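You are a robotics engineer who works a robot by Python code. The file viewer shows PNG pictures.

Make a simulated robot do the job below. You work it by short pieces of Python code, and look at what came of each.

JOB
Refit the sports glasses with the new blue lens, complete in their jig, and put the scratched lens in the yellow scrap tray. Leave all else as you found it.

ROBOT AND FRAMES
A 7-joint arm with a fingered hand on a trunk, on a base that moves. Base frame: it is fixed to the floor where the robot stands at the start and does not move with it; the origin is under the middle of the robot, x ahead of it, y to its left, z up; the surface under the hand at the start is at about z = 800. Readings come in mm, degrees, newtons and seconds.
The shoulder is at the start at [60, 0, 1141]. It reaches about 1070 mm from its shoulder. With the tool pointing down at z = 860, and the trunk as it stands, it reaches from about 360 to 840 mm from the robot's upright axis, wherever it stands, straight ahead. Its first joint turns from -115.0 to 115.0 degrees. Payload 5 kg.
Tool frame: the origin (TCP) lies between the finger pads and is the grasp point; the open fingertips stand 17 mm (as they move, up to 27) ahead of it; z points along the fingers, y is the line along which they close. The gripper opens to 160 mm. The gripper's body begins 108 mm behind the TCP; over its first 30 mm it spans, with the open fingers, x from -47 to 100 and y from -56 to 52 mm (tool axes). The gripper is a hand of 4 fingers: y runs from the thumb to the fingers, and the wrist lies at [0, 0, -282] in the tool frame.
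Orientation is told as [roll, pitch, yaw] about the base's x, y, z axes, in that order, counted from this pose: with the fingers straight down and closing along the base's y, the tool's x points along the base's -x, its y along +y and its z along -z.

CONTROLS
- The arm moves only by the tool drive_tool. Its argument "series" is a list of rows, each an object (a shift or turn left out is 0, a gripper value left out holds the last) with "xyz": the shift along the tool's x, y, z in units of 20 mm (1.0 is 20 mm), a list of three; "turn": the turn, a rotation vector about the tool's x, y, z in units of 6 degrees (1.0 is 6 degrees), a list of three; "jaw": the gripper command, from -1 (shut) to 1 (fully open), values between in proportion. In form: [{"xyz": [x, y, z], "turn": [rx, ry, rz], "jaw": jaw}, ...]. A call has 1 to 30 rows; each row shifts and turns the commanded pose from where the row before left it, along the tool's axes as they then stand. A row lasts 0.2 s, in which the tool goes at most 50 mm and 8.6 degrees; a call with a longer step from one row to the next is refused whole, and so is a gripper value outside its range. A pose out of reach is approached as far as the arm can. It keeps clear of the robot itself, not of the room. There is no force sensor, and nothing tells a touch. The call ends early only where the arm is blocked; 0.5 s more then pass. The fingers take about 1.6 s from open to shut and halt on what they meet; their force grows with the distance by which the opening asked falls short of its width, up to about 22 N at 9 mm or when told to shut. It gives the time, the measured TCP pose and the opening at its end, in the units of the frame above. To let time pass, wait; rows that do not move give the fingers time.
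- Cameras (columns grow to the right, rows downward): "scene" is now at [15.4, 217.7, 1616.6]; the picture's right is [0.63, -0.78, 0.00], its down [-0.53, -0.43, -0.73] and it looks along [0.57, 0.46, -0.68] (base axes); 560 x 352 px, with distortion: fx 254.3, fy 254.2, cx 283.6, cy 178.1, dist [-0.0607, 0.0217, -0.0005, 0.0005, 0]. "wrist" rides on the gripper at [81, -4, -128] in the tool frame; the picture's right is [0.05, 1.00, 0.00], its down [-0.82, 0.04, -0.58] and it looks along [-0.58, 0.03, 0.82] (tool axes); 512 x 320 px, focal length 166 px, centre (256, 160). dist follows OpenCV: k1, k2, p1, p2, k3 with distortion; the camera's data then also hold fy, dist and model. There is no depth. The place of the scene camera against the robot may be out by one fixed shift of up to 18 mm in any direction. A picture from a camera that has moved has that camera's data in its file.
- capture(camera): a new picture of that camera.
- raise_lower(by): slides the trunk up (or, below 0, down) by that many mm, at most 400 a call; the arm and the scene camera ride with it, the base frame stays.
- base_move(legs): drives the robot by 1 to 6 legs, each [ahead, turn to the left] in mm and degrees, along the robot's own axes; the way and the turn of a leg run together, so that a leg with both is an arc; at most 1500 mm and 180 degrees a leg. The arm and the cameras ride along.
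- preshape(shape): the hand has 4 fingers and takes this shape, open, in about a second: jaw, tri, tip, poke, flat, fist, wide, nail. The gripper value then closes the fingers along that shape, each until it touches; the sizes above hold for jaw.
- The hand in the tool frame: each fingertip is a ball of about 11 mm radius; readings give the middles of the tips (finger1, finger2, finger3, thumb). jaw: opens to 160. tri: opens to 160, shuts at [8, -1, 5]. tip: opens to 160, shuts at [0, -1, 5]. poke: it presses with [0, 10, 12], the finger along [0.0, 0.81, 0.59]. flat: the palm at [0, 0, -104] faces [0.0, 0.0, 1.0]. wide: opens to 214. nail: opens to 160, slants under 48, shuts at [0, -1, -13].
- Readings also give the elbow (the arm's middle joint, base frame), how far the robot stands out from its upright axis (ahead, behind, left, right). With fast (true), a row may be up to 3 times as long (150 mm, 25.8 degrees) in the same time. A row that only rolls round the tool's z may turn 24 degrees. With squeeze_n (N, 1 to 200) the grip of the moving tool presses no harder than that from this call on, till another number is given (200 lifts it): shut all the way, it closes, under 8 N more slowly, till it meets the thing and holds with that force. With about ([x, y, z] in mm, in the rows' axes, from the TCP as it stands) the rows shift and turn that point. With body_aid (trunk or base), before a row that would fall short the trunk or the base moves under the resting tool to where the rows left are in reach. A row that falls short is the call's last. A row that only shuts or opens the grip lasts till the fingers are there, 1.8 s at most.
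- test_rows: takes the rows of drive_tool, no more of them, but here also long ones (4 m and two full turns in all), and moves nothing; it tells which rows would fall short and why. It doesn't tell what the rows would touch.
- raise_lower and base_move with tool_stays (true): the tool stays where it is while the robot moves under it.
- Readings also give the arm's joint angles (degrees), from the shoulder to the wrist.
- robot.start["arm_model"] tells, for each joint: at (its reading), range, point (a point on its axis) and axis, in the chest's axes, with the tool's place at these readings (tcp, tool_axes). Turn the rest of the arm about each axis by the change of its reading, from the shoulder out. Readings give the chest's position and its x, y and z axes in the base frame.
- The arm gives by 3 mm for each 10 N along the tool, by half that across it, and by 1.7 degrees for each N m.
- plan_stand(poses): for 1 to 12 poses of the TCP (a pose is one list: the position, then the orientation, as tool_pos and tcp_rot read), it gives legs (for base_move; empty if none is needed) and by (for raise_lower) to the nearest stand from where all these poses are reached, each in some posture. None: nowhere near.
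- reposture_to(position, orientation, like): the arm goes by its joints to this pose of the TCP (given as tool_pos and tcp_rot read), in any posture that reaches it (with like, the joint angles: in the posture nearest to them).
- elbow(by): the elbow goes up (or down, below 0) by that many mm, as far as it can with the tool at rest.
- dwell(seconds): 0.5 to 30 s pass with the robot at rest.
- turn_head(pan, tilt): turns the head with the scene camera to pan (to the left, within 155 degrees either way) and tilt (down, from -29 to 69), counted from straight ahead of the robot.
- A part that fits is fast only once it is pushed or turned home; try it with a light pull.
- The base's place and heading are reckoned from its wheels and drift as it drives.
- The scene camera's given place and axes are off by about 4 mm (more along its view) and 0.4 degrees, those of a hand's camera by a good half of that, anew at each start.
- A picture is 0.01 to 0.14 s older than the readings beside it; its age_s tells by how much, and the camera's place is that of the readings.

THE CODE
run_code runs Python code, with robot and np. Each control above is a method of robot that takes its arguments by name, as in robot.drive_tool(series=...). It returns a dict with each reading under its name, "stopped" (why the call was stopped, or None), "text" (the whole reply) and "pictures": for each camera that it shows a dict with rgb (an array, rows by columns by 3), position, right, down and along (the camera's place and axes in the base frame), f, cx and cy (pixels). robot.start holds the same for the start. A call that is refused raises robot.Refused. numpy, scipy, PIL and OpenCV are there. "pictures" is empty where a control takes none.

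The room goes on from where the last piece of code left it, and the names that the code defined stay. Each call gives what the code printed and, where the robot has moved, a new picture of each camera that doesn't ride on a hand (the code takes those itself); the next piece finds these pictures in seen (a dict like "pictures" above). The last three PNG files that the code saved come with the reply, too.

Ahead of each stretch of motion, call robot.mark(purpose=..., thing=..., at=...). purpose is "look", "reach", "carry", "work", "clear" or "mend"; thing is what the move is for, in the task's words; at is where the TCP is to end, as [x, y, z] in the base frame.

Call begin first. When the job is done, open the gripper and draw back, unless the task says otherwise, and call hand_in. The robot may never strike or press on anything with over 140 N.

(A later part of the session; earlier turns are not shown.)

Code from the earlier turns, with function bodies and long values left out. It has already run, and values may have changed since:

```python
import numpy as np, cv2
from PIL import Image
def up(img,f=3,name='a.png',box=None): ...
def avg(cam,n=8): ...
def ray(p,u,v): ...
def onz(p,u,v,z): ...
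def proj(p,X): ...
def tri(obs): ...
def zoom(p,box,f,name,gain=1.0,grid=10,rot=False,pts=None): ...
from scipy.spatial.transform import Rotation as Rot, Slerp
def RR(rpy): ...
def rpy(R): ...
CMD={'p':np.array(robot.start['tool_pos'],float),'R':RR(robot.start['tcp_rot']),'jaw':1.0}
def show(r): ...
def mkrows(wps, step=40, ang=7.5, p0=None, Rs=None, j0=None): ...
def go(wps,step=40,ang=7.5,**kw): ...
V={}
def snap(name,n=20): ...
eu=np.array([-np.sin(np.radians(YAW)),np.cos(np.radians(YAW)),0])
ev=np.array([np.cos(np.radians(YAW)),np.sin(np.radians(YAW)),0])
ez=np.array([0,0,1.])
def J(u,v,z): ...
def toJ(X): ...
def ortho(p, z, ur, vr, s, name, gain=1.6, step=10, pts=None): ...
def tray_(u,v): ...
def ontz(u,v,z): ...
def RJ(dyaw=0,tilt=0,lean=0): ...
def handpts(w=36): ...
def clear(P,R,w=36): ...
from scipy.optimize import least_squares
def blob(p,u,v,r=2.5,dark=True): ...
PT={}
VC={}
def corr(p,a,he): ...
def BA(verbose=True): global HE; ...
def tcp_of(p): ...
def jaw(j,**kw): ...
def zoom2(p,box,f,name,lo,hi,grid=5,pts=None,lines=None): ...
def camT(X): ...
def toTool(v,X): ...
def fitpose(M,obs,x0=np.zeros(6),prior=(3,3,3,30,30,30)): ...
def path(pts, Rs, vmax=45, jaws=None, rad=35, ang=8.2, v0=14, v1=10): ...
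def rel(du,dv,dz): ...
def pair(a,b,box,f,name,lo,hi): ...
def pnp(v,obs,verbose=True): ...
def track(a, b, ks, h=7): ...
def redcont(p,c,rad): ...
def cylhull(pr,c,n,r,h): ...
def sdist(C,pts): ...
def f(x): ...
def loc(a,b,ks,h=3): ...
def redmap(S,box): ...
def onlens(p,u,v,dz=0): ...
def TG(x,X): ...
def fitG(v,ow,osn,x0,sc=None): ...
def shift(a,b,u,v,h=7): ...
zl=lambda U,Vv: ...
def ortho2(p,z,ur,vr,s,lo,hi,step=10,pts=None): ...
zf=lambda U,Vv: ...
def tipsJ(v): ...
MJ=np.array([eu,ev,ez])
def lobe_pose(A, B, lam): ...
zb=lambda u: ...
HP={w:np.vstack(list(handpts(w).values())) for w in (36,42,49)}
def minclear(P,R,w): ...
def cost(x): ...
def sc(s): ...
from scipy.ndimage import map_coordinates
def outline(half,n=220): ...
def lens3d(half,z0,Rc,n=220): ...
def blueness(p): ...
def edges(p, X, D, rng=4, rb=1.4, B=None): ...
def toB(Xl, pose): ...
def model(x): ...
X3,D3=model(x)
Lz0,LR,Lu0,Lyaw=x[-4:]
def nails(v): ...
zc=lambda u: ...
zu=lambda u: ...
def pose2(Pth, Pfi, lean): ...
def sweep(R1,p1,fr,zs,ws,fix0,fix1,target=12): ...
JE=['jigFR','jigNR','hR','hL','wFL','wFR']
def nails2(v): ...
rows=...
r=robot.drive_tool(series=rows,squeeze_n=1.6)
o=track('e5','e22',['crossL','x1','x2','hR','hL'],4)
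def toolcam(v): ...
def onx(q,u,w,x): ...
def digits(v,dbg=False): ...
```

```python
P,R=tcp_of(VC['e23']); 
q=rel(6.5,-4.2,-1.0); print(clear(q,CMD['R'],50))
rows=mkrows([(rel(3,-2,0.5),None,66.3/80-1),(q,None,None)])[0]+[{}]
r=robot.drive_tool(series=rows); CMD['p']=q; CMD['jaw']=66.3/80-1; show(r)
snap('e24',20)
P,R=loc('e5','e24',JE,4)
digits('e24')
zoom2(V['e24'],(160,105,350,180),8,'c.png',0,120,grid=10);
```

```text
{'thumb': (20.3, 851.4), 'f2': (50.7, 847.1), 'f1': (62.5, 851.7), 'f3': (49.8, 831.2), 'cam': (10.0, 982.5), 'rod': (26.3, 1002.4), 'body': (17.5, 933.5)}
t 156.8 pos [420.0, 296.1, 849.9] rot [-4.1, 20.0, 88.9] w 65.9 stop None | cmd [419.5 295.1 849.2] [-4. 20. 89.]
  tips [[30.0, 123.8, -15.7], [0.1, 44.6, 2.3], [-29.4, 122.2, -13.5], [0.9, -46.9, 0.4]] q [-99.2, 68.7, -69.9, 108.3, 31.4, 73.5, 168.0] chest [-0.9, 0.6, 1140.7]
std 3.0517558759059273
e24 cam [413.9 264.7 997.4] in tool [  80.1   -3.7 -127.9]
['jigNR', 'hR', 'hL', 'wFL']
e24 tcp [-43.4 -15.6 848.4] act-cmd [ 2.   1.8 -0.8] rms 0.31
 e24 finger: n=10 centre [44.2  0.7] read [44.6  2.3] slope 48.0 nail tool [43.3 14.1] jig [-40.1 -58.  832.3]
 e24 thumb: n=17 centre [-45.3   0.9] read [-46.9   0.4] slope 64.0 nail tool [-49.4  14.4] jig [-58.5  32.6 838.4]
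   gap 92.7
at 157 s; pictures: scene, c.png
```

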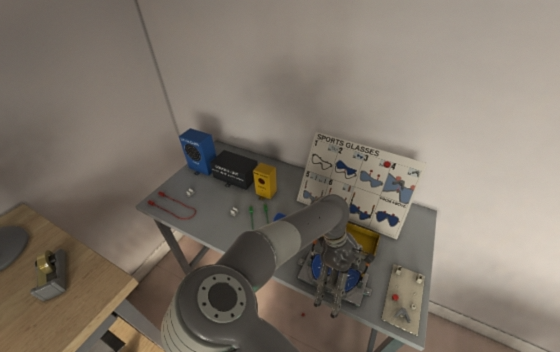

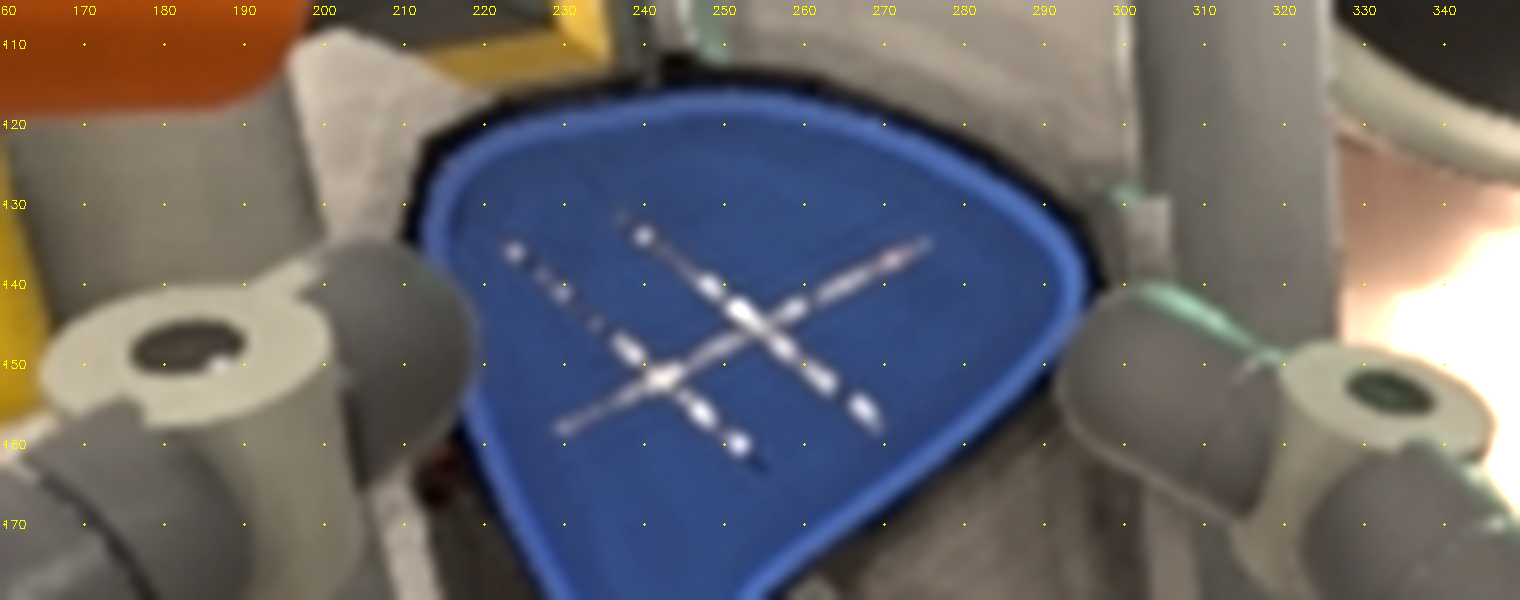

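```python
q=rel(0.3,-2.7,-1.5)
rows=mkrows([(rel(0.2,-1.5,0),None,63/80-1),(q,None,None)])[0]+[{}]
r=robot.drive_tool(series=rows); CMD['p']=q; CMD['jaw']=63/80-1; show(r)
snap('e25',20)
P,R=loc('e5','e25',JE,4)
digits('e25')
zoom2(V['e25'],(160,105,350,180),8,'c.png',0,120,grid=10);
```

```text
t 157.8 pos [415.9, 296.8, 848.7] rot [-4.1, 20.0, 88.9] w 63.0 stop None | cmd [416.8 294.8 847.7] [-4. 20. 89.]
  tips [[29.7, 122.9, -12.9], [0.1, 40.1, 0.4], [-29.8, 122.0, -11.6], [-0.1, -42.8, -2.3]] q [-99.6, 68.7, -69.9, 108.9, 31.7, 73.3, 168.0] chest [-0.8, 0.6, 1140.6]
std 2.960238167794001
e25 cam [410.9 263.9 996.2] in tool [  81.4   -4.7 -127.3]
['jigNR', 'hL', 'wFL']
e25 tcp [-43.6 -19.5 847.4] act-cmd [ 1.5  0.6 -0.3] rms 0.23
 e25 finger: n=14 centre [37.9  0.4] read [40.1  0.4] slope 44.0 nail tool [36.1 13.6] jig [-41.5 -55.  832.2]
 e25 thumb: n=2 centre [-42.8  -2.3] read [-42.8  -2.3] slope 69.0 nail tool [-48.   10.9] jig [-57.2  27.3 840.7]
   gap 84.1
at 158 s; pictures: scene, c.png
```

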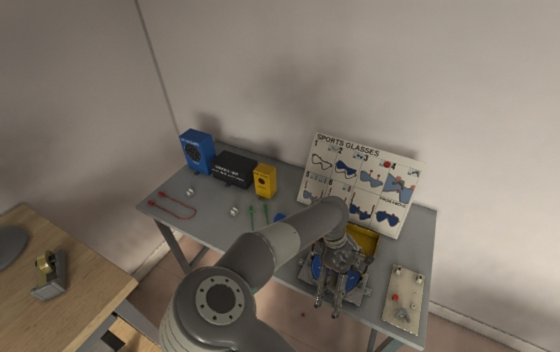

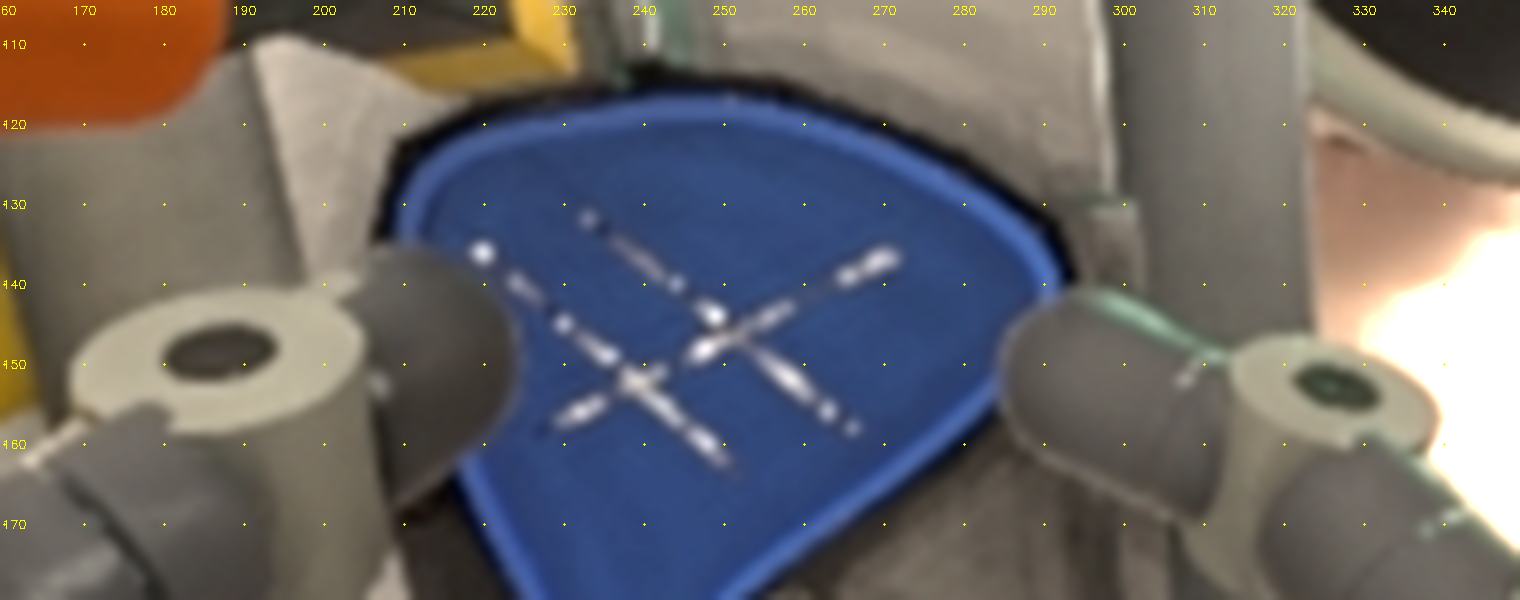

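```python
q=rel(0,2.3,0)
rows=[{'jaw':59/80-1}]+mkrows([(q,None,64.2/80-1)],j0=0)[0]+[{},{},{}]
r=robot.drive_tool(series=rows); CMD['p']=q; CMD['jaw']=64.2/80-1; show(r)
snap('e26',20)
P,R=loc('e5','e26',JE,4)
digits('e26')
zoom2(V['e26'],(160,105,350,180),8,'c.png',0,120,grid=10);
```

```text
t 159.0 pos [419.8, 296.4, 849.6] rot [-4.1, 20.0, 88.9] w 63.1 stop None | cmd [419.1 295.3 847.7] [-4. 20. 89.]
  tips [[30.9, 122.9, -11.7], [0.3, 41.9, 0.9], [-31.1, 125.3, -15.1], [0.0, -44.1, -1.6]] q [-99.2, 68.8, -69.8, 108.4, 31.6, 73.4, 167.9] chest [-0.7, 0.6, 1140.7]
std 3.390282233784279
e26 cam [414.1 264.9 995.1] in tool [  79.5   -3.9 -126. ]
['jigNR', 'hR', 'hL', 'wFL']
e26 tcp [-44.  -16.1 847.5] act-cmd [ 1.1  1.7 -0.2] rms 0.2
 e26 finger: n=13 centre [42.5 -1.1] read [41.9  0.9] slope 46.0 nail tool [41.2 12.2] jig [-40.4 -56.5 833.3]
 e26 thumb: n=19 centre [-43.3  -1.3] read [-44.1  -1.6] slope 59.0 nail tool [-46.1  12.6] jig [-57.8  28.9 839. ]
   gap 87.3
at 159 s; pictures: scene, c.png
```

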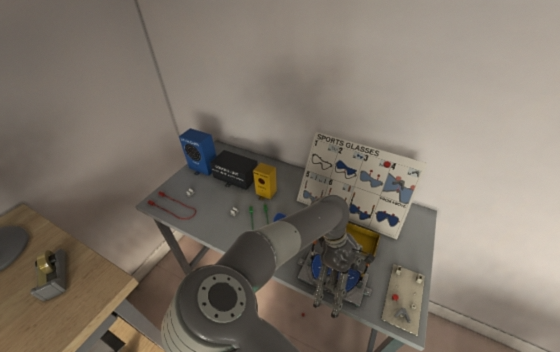

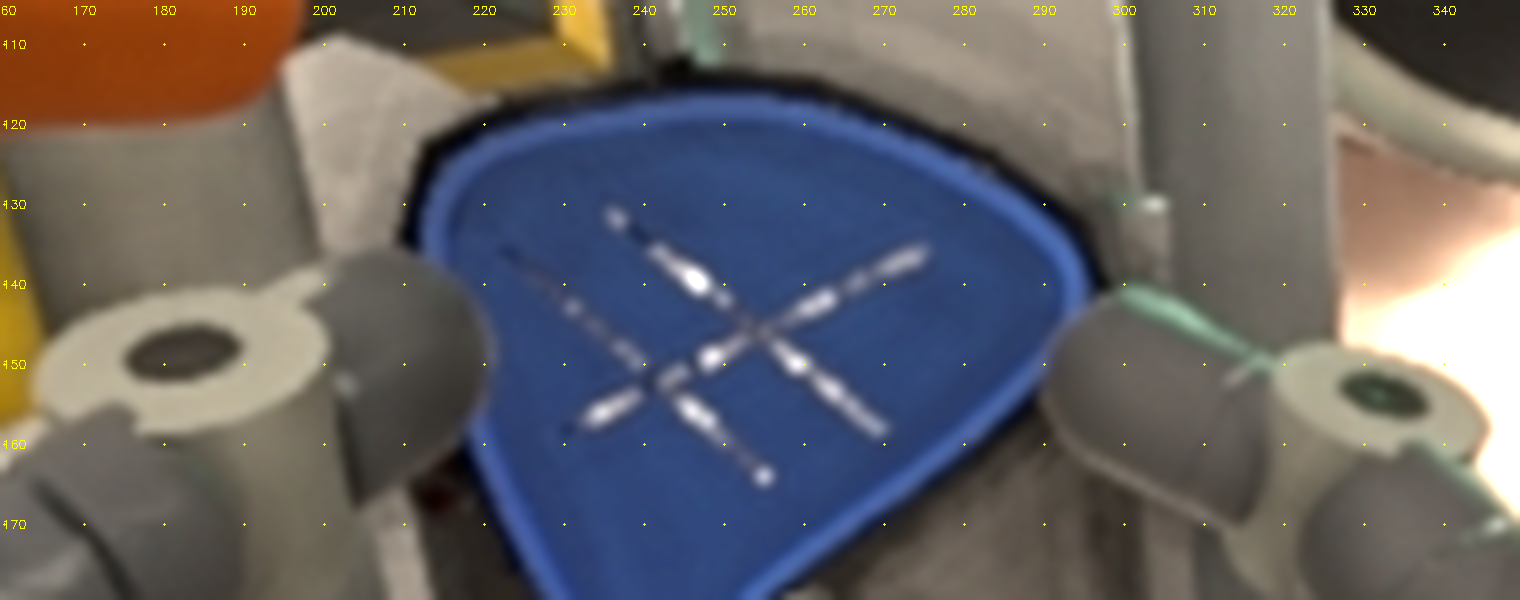

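```python
go([(rel(0,-1.9,-1.5),None,None),(rel(-0.3,-1.9,-4),None,None),(rel(-0.6,-1.9,-6.5),None,None)])
snap('e27',20)
P,R=loc('e5','e27',JE,4)
digits('e27')
zoom2(V['e27'],(160,105,350,180),8,'c.png',0,120,grid=10);
```

```text
t 160.1 pos [418.9, 295.8, 845.8] rot [-4.0, 19.9, 89.0] w 62.9 stop None | cmd [417.3 294.3 841.2] [-4. 20. 89.]
  tips [[30.9, 122.9, -11.7], [-0.7, 40.9, -1.3], [-31.1, 125.3, -15.1], [-0.2, -45.0, -1.4]] q [-99.1, 69.0, -69.5, 108.4, 32.0, 73.3, 167.9] chest [-1.0, 0.5, 1140.8]
std 3.8657944451985657
e27 cam [413.2 265.3 992.4] in tool [  78.7   -3.7 -127.5]
['jigNR', 'hR', 'hL', 'wFL']
e27 tcp [-43.4 -17.6 844. ] act-cmd [2.3 2.1 2.8] rms 0.19
 e27 finger: n=12 centre [41.5 -2.3] read [40.9 -1.3] slope 45.0 nail tool [39.9 11. ] jig [-39.7 -56.7 831.2]
 e27 thumb: n=21 centre [-44.4  -1. ] read [-45.   -1.4] slope 61.0 nail tool [-47.7  12.8] jig [-57.6  28.9 835.3]
   gap 87.5
at 160 s; pictures: scene, c.png
```

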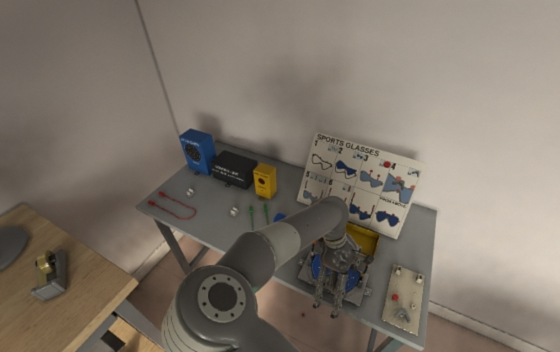

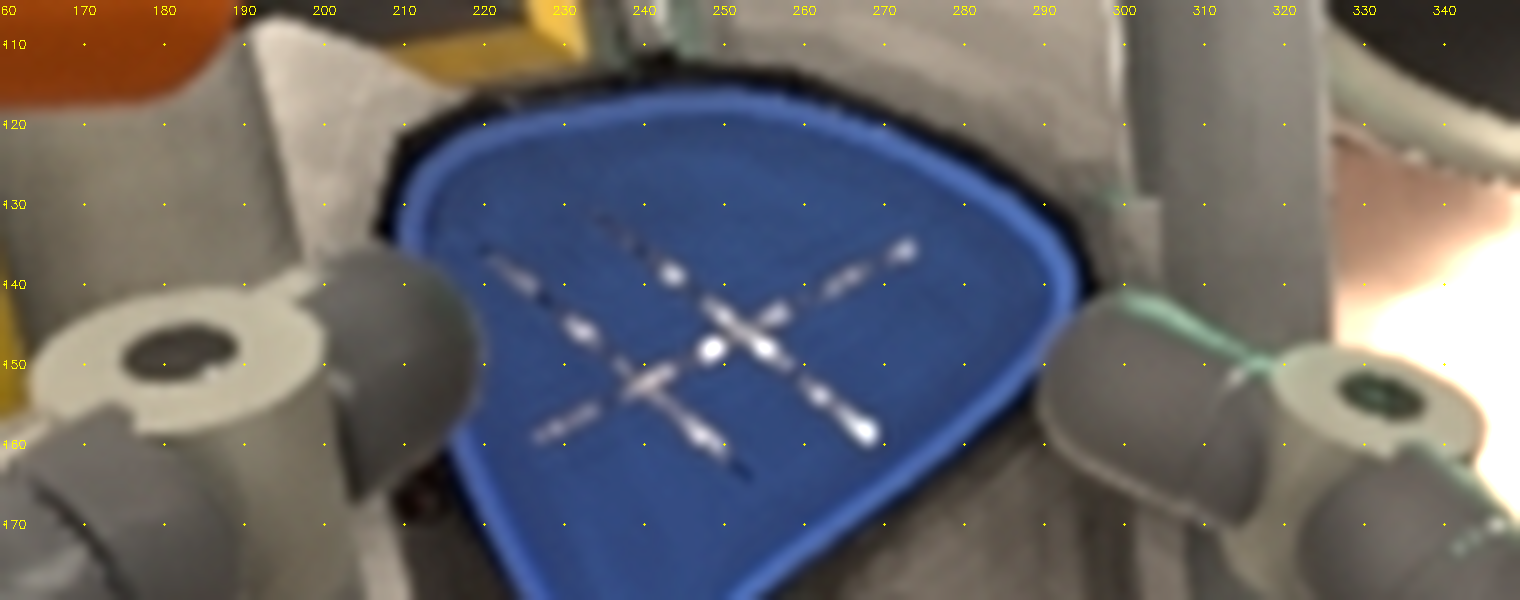

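```python
def about(piv_tool,rv_tool_deg,shift=np.zeros(3)):
    Rn=CMD['R']@Rot.from_rotvec(np.radians(rv_tool_deg)).as_matrix()
    return CMD['p']+CMD['R']@piv_tool-Rn@piv_tool+shift,Rn
pv=np.array([0,40,11.]); th=np.array([0,-47,12.8])
q,Rn=about(pv,[1.7,0,0])
print('thumb moves',MJ@(q+Rn@th-CMD['p']-CMD['R']@th))
go([(q+0.5*ez,Rn,None),(q+0.5*ez-2.2*ev,None,None)])
snap('e28',20)
P,R=loc('e5','e28',JE,4)
digits('e28')
zoom2(V['e28'],(160,105,350,180),8,'c.png',0,120,grid=10);
```

```text
thumb moves [0.8935129  0.03937479 2.42193599]
t 161.0 pos [416.6, 296.3, 847.1] rot [-5.3, 19.7, 88.9] w 62.8 stop None | cmd [414.8 294.2 842.8] [-5.7 20.  89. ]
  tips [[30.9, 122.9, -11.7], [0.0, 40.7, 0.3], [-31.1, 125.3, -15.1], [0.0, -45.7, -2.1]] q [-100.6, 69.0, -70.1, 109.7, 33.2, 71.7, 168.3] chest [-0.8, 0.6, 1140.7]
std 3.1853047200456435
e28 cam [406.9 263.9 993.5] in tool [  80.    -2.7 -127.1]
['jigNR', 'hR', 'hL', 'wFL']
e28 tcp [-43.2 -19.2 844.9] act-cmd [2.  3.  2.2] rms 0.34
 e28 finger: n=11 centre [40.9 -1.2] read [40.7  0.3] slope 46.0 nail tool [39.5 12.1] jig [-40.  -57.7 830.1]
 e28 thumb: n=21 centre [-45.2  -0.6] read [-45.7  -2.1] slope 62.0 nail tool [-48.8  13.1] jig [-57.5  28.6 837.1]
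   gap 88.3
at 161 s; pictures: scene, c.png
```

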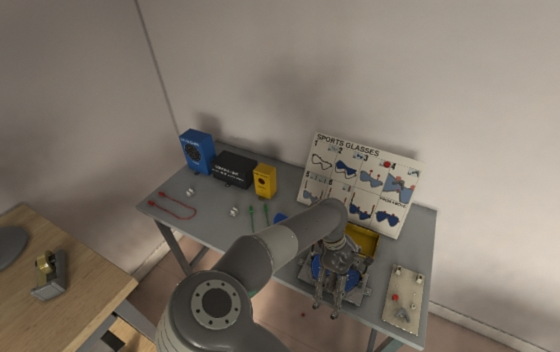

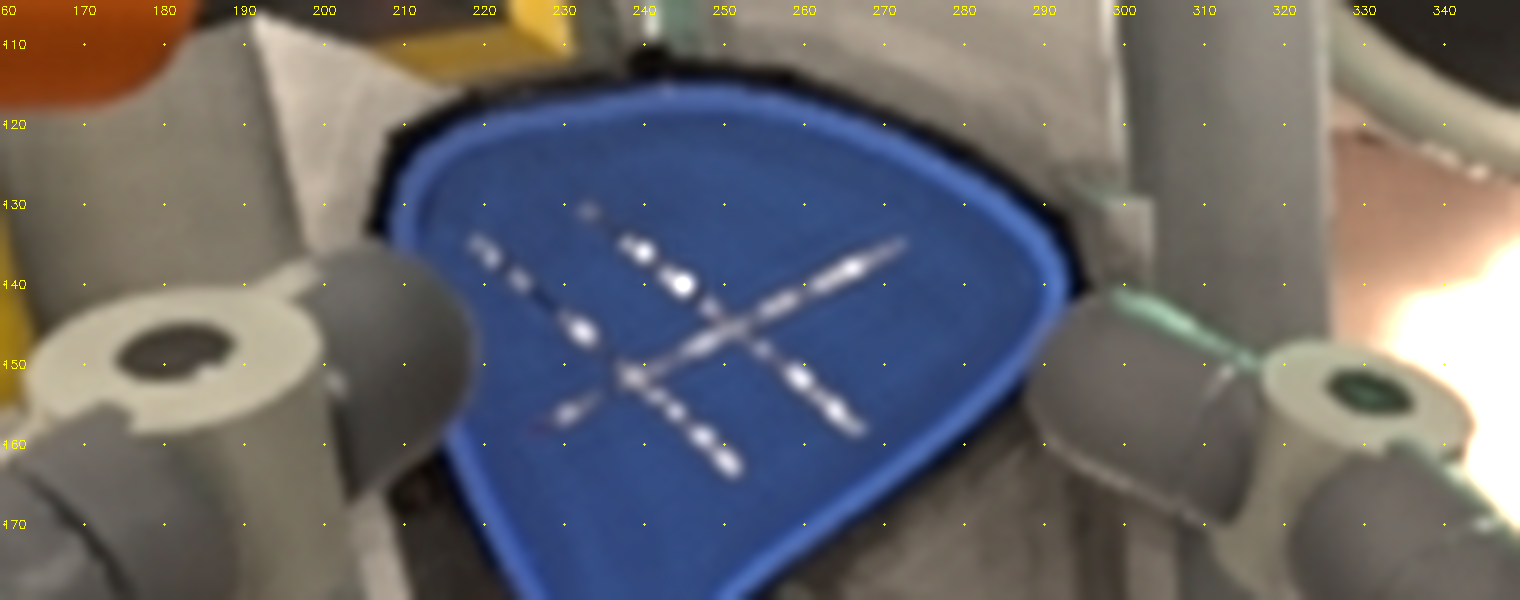

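```python
tz=CMD['R'][:,2]; q=CMD['p']+1.5*tz
rows=mkrows([(q,None,60.8/80-1)])[0]+[{},{},{}]
r=robot.drive_tool(series=rows,squeeze_n=14); CMD['p']=q; CMD['jaw']=60.8/80-1; show(r)
snap('e29',10)
P,R=loc('e5','e29',JE,4)
digits('e29')
Image.fromarray(np.vstack([zoom2(V[k],(160,105,350,180),8,None,0,120,grid=10) for k in ('e28','e29')])).save('c.png')
```

```text
t 162.3 pos [415.4, 296.0, 846.1] rot [-5.6, 19.7, 88.9] w 62.1 stop None | cmd [414.9 293.7 841.4] [-5.7 20.  89. ]
  tips [[30.7, 104.5, 0.4], [0.4, 38.8, -0.8], [-29.2, 103.8, 0.0], [0.0, -47.0, -1.6]] q [-100.7, 69.2, -70.0, 109.8, 33.4, 71.5, 168.3] chest [-0.9, 0.5, 1140.7]
std 3.481931720291577
e29 cam [405.9 262.7 991.8] in tool [  80.6   -3.5 -126.2]
['jigNR', 'hR', 'hL', 'wFL']
e29 tcp [-43.1 -19.8 843.8] act-cmd [2.6 2.4 2.5] rms 0.23
 e29 finger: n=13 centre [39.3 -2.2] read [38.8 -0.8] slope 42.0 nail tool [37.2 11. ] jig [-40.1 -55.9 830.1]
 e29 thumb: n=21 centre [-45.8  -0.9] read [-47.   -1.6] slope 62.0 nail tool [-49.2  12.8] jig [-57.2  28.5 836.5]
   gap 86.4
at 162 s; pictures: scene, c.png
```

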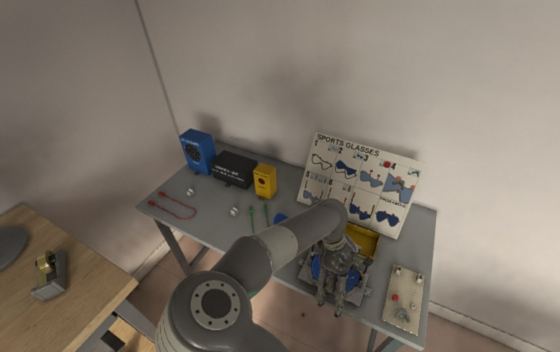

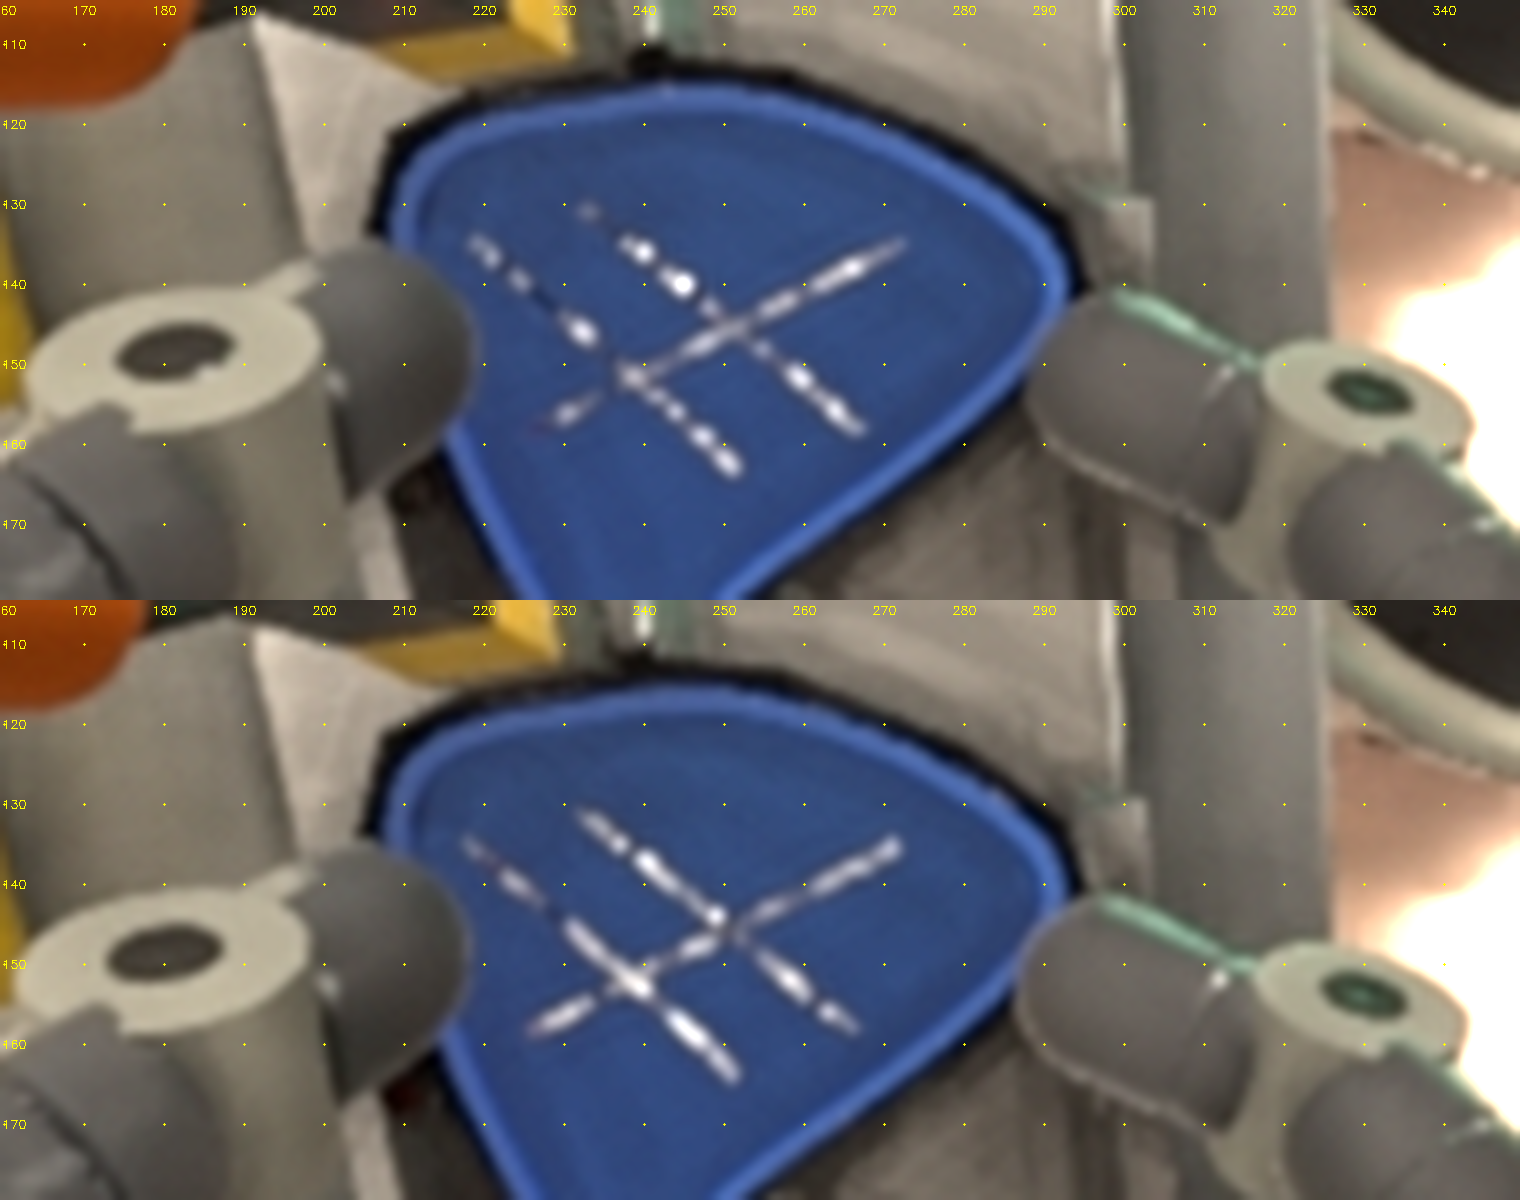

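```python
q=CMD['p']+1.0*tz+1.2*ev
rows=mkrows([(q,None,None)])[0]+[{'jaw':57/80-1,'xyz':[0,0,0.001]},{},{},{}]
r=robot.drive_tool(series=rows,squeeze_n=14); CMD['p']=q; CMD['jaw']=57/80-1; show(r)
snap('e30',10)
P,R=loc('e5','e30',JE,4)
digits('e30')
Image.fromarray(np.vstack([zoom2(V[k],(160,105,350,180),8,None,0,120,grid=10) for k in ('e29','e30')])).save('c.png')
```

```text
t 163.4 pos [418.0, 295.8, 845.2] rot [-5.5, 19.7, 88.9] w 62.0 stop None | cmd [416.2 293.6 840.4] [-5.7 20.  89. ]
  tips [[30.5, 96.3, 3.8], [0.3, 39.8, -2.4], [-29.6, 97.0, 3.8], [-0.1, -46.2, -1.9]] q [-100.5, 69.2, -70.0, 109.8, 33.5, 71.4, 168.2] chest [-1.1, 0.5, 1140.7]
std 3.2676271603670357
e30 cam [408.  263.7 993.4] in tool [  80.4   -3.  -128.9]
['jigNR', 'hR', 'hL', 'wFL']
e30 tcp [-43.4 -19.  843.6] act-cmd [2.7 2.  3.2] rms 0.32
 e30 finger: n=13 centre [39.5 -3.1] read [39.8 -2.4] slope 42.0 nail tool [37.3 10.1] jig [-40.1 -55.3 830.9]
 e30 thumb: n=21 centre [-45.4  -1.1] read [-46.2  -1.9] slope 61.0 nail tool [-48.7  12.7] jig [-57.4  28.8 836.3]
   gap 86.0
at 163 s; pictures: scene, c.png
```

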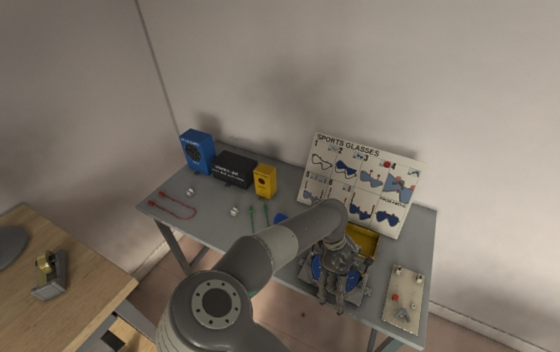

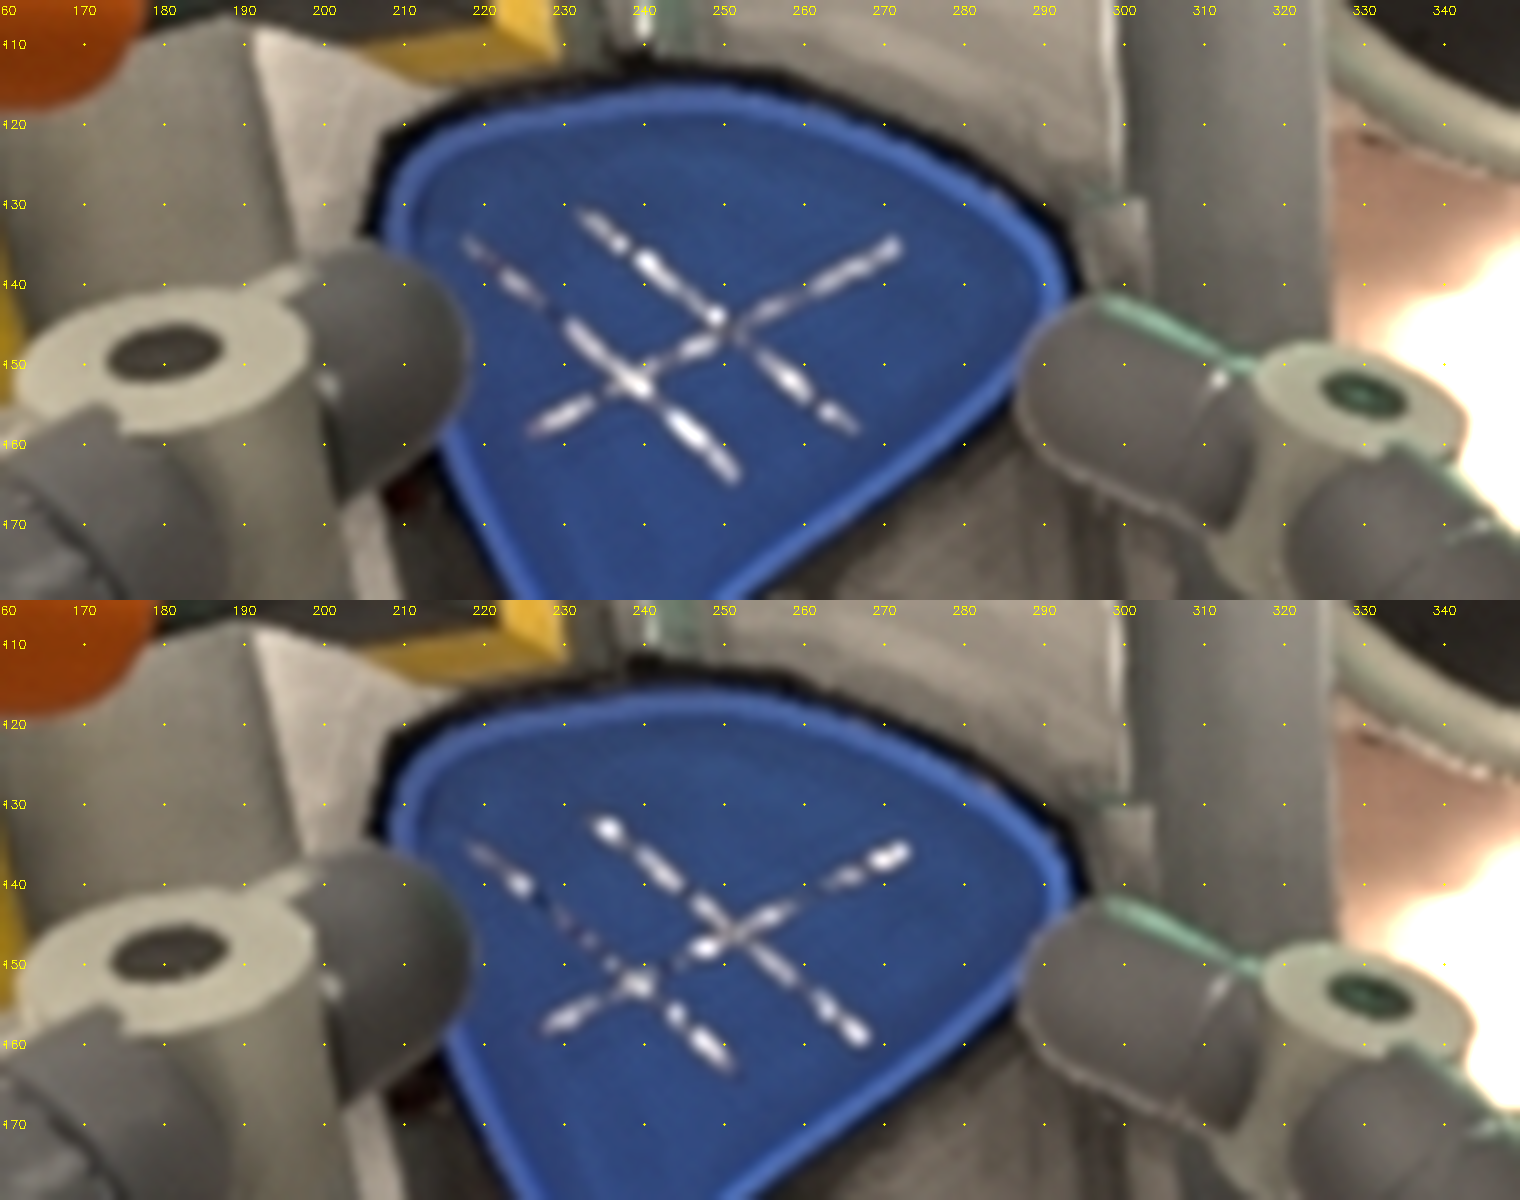

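```python
robot.mark(purpose="work",thing="scratched lens",at=[float(x) for x in rel(2,6,9)])
go([(rel(0.8,6.0,1.5),None,None,2.2),(rel(2.0,6.0,8.5),None,None,1.5)])
snap('e31',10)
P,R=loc('e5','e31',['jigFR','jigNR','wFL','wFR'],4)
digits('e31')
o=track('e5','e31',['crossL','x1','x2','hR','hL'],4)
for k in o: print(k,(np.array(o[k])-proj(VC['e31'],PT[k])[0]).round(2))
Image.fromarray(np.hstack([zoom2(V[k],(185,75,335,255),5,None,0,120,grid=10,lines=[proj(VC[k],X3)]) for k in ('e30','e31')])).save('c.png')
```

```text
t 165.5 pos [422.5, 298.1, 849.0] rot [-5.9, 19.8, 89.1] w 56.3 stop None | cmd [421.6 296.8 848.9] [-5.7 20.  89. ]
  tips [[29.7, 125.0, -15.3], [0.3, 39.6, -4.9], [-30.3, 124.4, -12.9], [-0.5, -40.3, -8.5]] q [-100.2, 69.2, -70.4, 109.0, 32.7, 71.9, 168.3] chest [-0.9, 0.6, 1140.7]
std 3.5461367348643997
e31 cam [413.4 265.6 996.9] in tool [  80.8   -4.6 -128.3]
['jigNR', 'wFL']
e31 tcp [-42.9 -13.5 848. ] act-cmd [ 1.2  1.5 -0.9] rms 0.09
 e31 finger: n=15 centre [40.  -4.7] read [39.6 -4.9] slope 39.0 nail tool [37.2  8.3] jig [-39.2 -49.7 836.7]
 e31 thumb: n=16 centre [-40.2  -7.3] read [-40.3  -8.5] slope 38.0 nail tool [-37.9   6.6] jig [-52.6  23.6 845.6]
   gap 75.0
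hL [ 0.   -0.37]
at 165 s; pictures: scene, c.png
```

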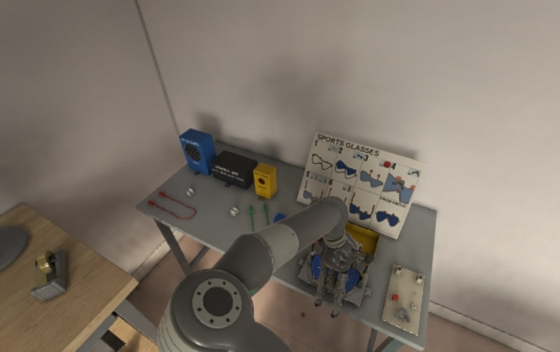

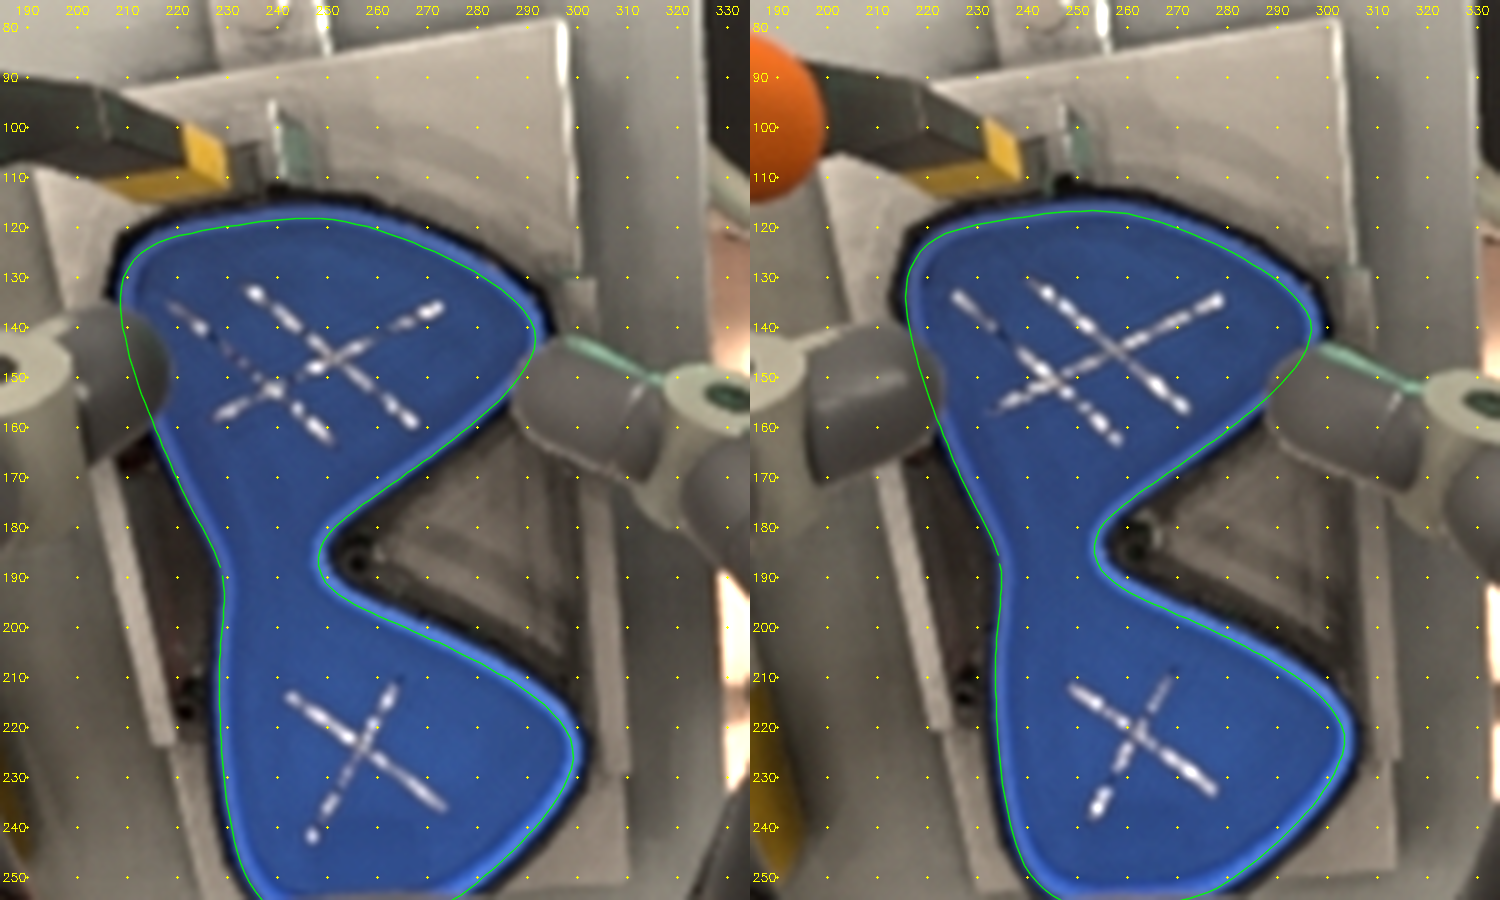

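```python
def fitlens(v,x0=None,dof6=True,rng=2,verbose=True,its=3):
    # lens pose as shift (u,v,z) and turn (about u,v,z through its middle) from its seat
    C=J(Lu0,-10,830); x=np.zeros(6) if x0 is None else np.array(x0,float); B=blueness(V[v])
    def tf(x):
        Rm=Rot.from_rotvec(MJ.T@np.radians(x[3:])).as_matrix(); return (X3-C)@Rm.T+C+MJ.T@x[:3],D3@Rm.T
    for it in range(its):
        Xa,Da=tf(x); E,Nn,ok,r=edges(VC[v],Xa,Da,rng=rng if it==0 else 2,B=B)
        w=np.array([1,1,1,1,1,1.])*0.02 if dof6 else np.array([.02,.02,30,30,30,.02])
        x=least_squares(lambda y:np.r_[(((E-proj(VC[v],tf(y)[0]))*Nn).sum(1)-r)[ok],(y-(x if dof6 else 0))*w],x,loss='soft_l1',f_scale=0.3).x
    e=(((E-proj(VC[v],tf(x)[0]))*Nn).sum(1)-r)[ok]
    if verbose: print(v,'lens',x.round(2),'n',ok.sum(),'err',np.median(abs(e)).round(2))
    return x,tf(x)[0]
for k in ['d1','e5','e21','e30','e31']: fitlens(k,dof6=False)
sl_=np.arcsin((47+Lu0)/LR)
xa=-eu*np.cos(sl_)+ez*np.sin(sl_); ya=-ev; za=np.cross(xa,ya)
Rp=np.stack([xa,ya,za],1)@Rot.from_rotvec([np.radians(-14),0,0]).as_matrix()
print((MJ@Rp).round(2),rpy(Rp).round(1))
TN=np.array([0.3,-24.8+8.5,-13.7+12.5])
Pp=J(-47,31,zu(-47)-1.5)-Rp@TN
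HP[24]=np.vstack(list(handpts(24).values()))
print(toJ(Pp).round(1),clear(Pp,Rp,24)); print(clear(Pp-30*ev+10*ez,Rp,24))
fr=np.array([0,0.1,0.35,0.65,0.9,1,1]); zs=[858,868,874,872,865,855,843]; ws=[49,42,36,24,24,24,24]
wp=sweep(Rp,toJ(Pp)[:2]+[0,2],fr,zs,ws,1,2)
rows,_,_,_=mkrows(wp,40,8.5); print(len(rows),robot.test_rows(series=rows)['text'][:30])
```

```text
d1 lens [-0.19 -0.03  0.    0.   -0.    0.04] n 188 err 0.13
e5 lens [-0.65 -0.36 -0.   -0.   -0.    0.07] n 209 err 0.25
e21 lens [-0.99 -0.25  0.   -0.    0.    0.12] n 183 err 0.23
e30 lens [-1.08 -0.82  0.   -0.   -0.    0.02] n 192 err 0.22
e31 lens [-0.68 -1.11 -0.   -0.   -0.   -0.03] n 209 err 0.24
[[-0.94  0.08 -0.34]
 [-0.   -0.97 -0.24]
 [ 0.35  0.23 -0.91]] [ 14.   20.6 102. ]
[-45.7  14.9 832.5] {'thumb': (39.3, 826.0), 'f2': (23.9, 837.5), 'f1': (27.5, 870.8), 'f3': (38.3, 849.7), 'cam': (31.1, 960.3), 'rod': (42.4, 981.3), 'body': (28.1, 907.4)}
{'thumb': (21.5, 836.0), 'f2': (34.5, 847.5), 'f1': (36.7, 880.8), 'f3': (41.9, 859.7), 'cam': (1.1, 970.3), 'rod': (17.0, 991.3), 'body': (19.0, 917.4)}
[-44. -15.] 858 15.8 | [-45.  -6.] 868 17.6 | [-45.   2.] 874 23.1 | [-45.   9.] 872 25.0 | [-46.  14.] 865 24.4 | [-46.  17.] 855 23.9 | [-46.  17.] 843 23.9 | 7 every row is in reach
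fingerti
at 165 s; pictures: scene
```

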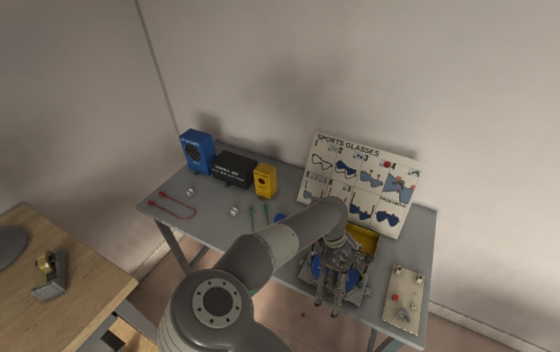

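```python
import inspect
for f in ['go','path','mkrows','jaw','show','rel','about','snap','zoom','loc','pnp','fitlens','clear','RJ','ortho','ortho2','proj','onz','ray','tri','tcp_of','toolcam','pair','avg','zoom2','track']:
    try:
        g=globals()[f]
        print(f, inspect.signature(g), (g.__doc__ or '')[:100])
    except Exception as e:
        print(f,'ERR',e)
print(CMD)
print(wp)
print(Pp,TN)
v=snap('f0',3)
from PIL import Image
Image.fromarray(np.clip(v['rgb'],0,255).astype('uint8')).resize((1536,960),Image.LANCZOS).save('/tmp/f0.png')
s=robot.capture(camera='scene')['pictures']['scene']
Image.fromarray(s['rgb']).resize((1680,1056),Image.LANCZOS).save('/tmp/s0.png')
```

```text
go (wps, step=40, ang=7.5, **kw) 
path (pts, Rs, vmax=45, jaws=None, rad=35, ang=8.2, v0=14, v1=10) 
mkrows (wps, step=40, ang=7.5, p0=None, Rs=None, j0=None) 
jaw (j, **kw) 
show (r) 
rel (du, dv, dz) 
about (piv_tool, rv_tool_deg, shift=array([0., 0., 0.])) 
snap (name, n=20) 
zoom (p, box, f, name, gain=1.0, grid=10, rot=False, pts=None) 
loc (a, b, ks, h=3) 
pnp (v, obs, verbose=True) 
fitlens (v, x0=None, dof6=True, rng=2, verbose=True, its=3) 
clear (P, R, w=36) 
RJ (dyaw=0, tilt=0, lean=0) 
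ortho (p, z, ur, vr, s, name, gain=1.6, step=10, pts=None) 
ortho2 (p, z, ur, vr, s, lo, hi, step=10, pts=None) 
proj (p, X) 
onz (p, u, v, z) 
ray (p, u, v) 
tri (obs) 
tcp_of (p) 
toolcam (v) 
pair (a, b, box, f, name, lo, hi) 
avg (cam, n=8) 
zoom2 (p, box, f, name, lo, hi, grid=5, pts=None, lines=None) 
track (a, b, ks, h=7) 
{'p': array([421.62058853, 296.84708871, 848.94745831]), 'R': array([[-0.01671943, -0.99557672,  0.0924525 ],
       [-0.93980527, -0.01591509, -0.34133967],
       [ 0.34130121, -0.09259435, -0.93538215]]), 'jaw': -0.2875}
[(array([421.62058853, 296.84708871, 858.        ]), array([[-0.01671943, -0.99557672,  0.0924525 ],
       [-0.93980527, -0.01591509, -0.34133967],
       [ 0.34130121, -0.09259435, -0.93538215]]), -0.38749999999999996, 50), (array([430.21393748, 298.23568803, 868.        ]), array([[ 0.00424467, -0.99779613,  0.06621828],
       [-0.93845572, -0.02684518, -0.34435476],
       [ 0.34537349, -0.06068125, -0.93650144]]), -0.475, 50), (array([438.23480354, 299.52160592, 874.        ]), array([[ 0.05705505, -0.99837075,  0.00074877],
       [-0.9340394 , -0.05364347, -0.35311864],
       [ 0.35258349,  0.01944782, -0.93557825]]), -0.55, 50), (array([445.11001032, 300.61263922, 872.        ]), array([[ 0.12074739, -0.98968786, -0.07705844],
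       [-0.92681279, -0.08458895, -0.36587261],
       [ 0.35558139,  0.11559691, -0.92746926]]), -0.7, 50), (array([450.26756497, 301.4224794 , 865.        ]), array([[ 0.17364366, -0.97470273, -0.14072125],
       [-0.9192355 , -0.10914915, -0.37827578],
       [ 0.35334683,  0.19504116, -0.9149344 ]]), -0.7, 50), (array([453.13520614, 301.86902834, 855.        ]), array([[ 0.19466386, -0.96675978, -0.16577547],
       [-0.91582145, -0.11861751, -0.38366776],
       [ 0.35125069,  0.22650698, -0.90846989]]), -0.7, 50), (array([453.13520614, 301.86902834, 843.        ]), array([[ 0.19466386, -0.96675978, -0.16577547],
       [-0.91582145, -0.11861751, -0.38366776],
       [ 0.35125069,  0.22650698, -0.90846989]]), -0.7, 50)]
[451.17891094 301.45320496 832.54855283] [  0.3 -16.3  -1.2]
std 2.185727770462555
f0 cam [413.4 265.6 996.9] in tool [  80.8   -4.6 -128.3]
at 165 s; pictures: f0.png, s0.png
```

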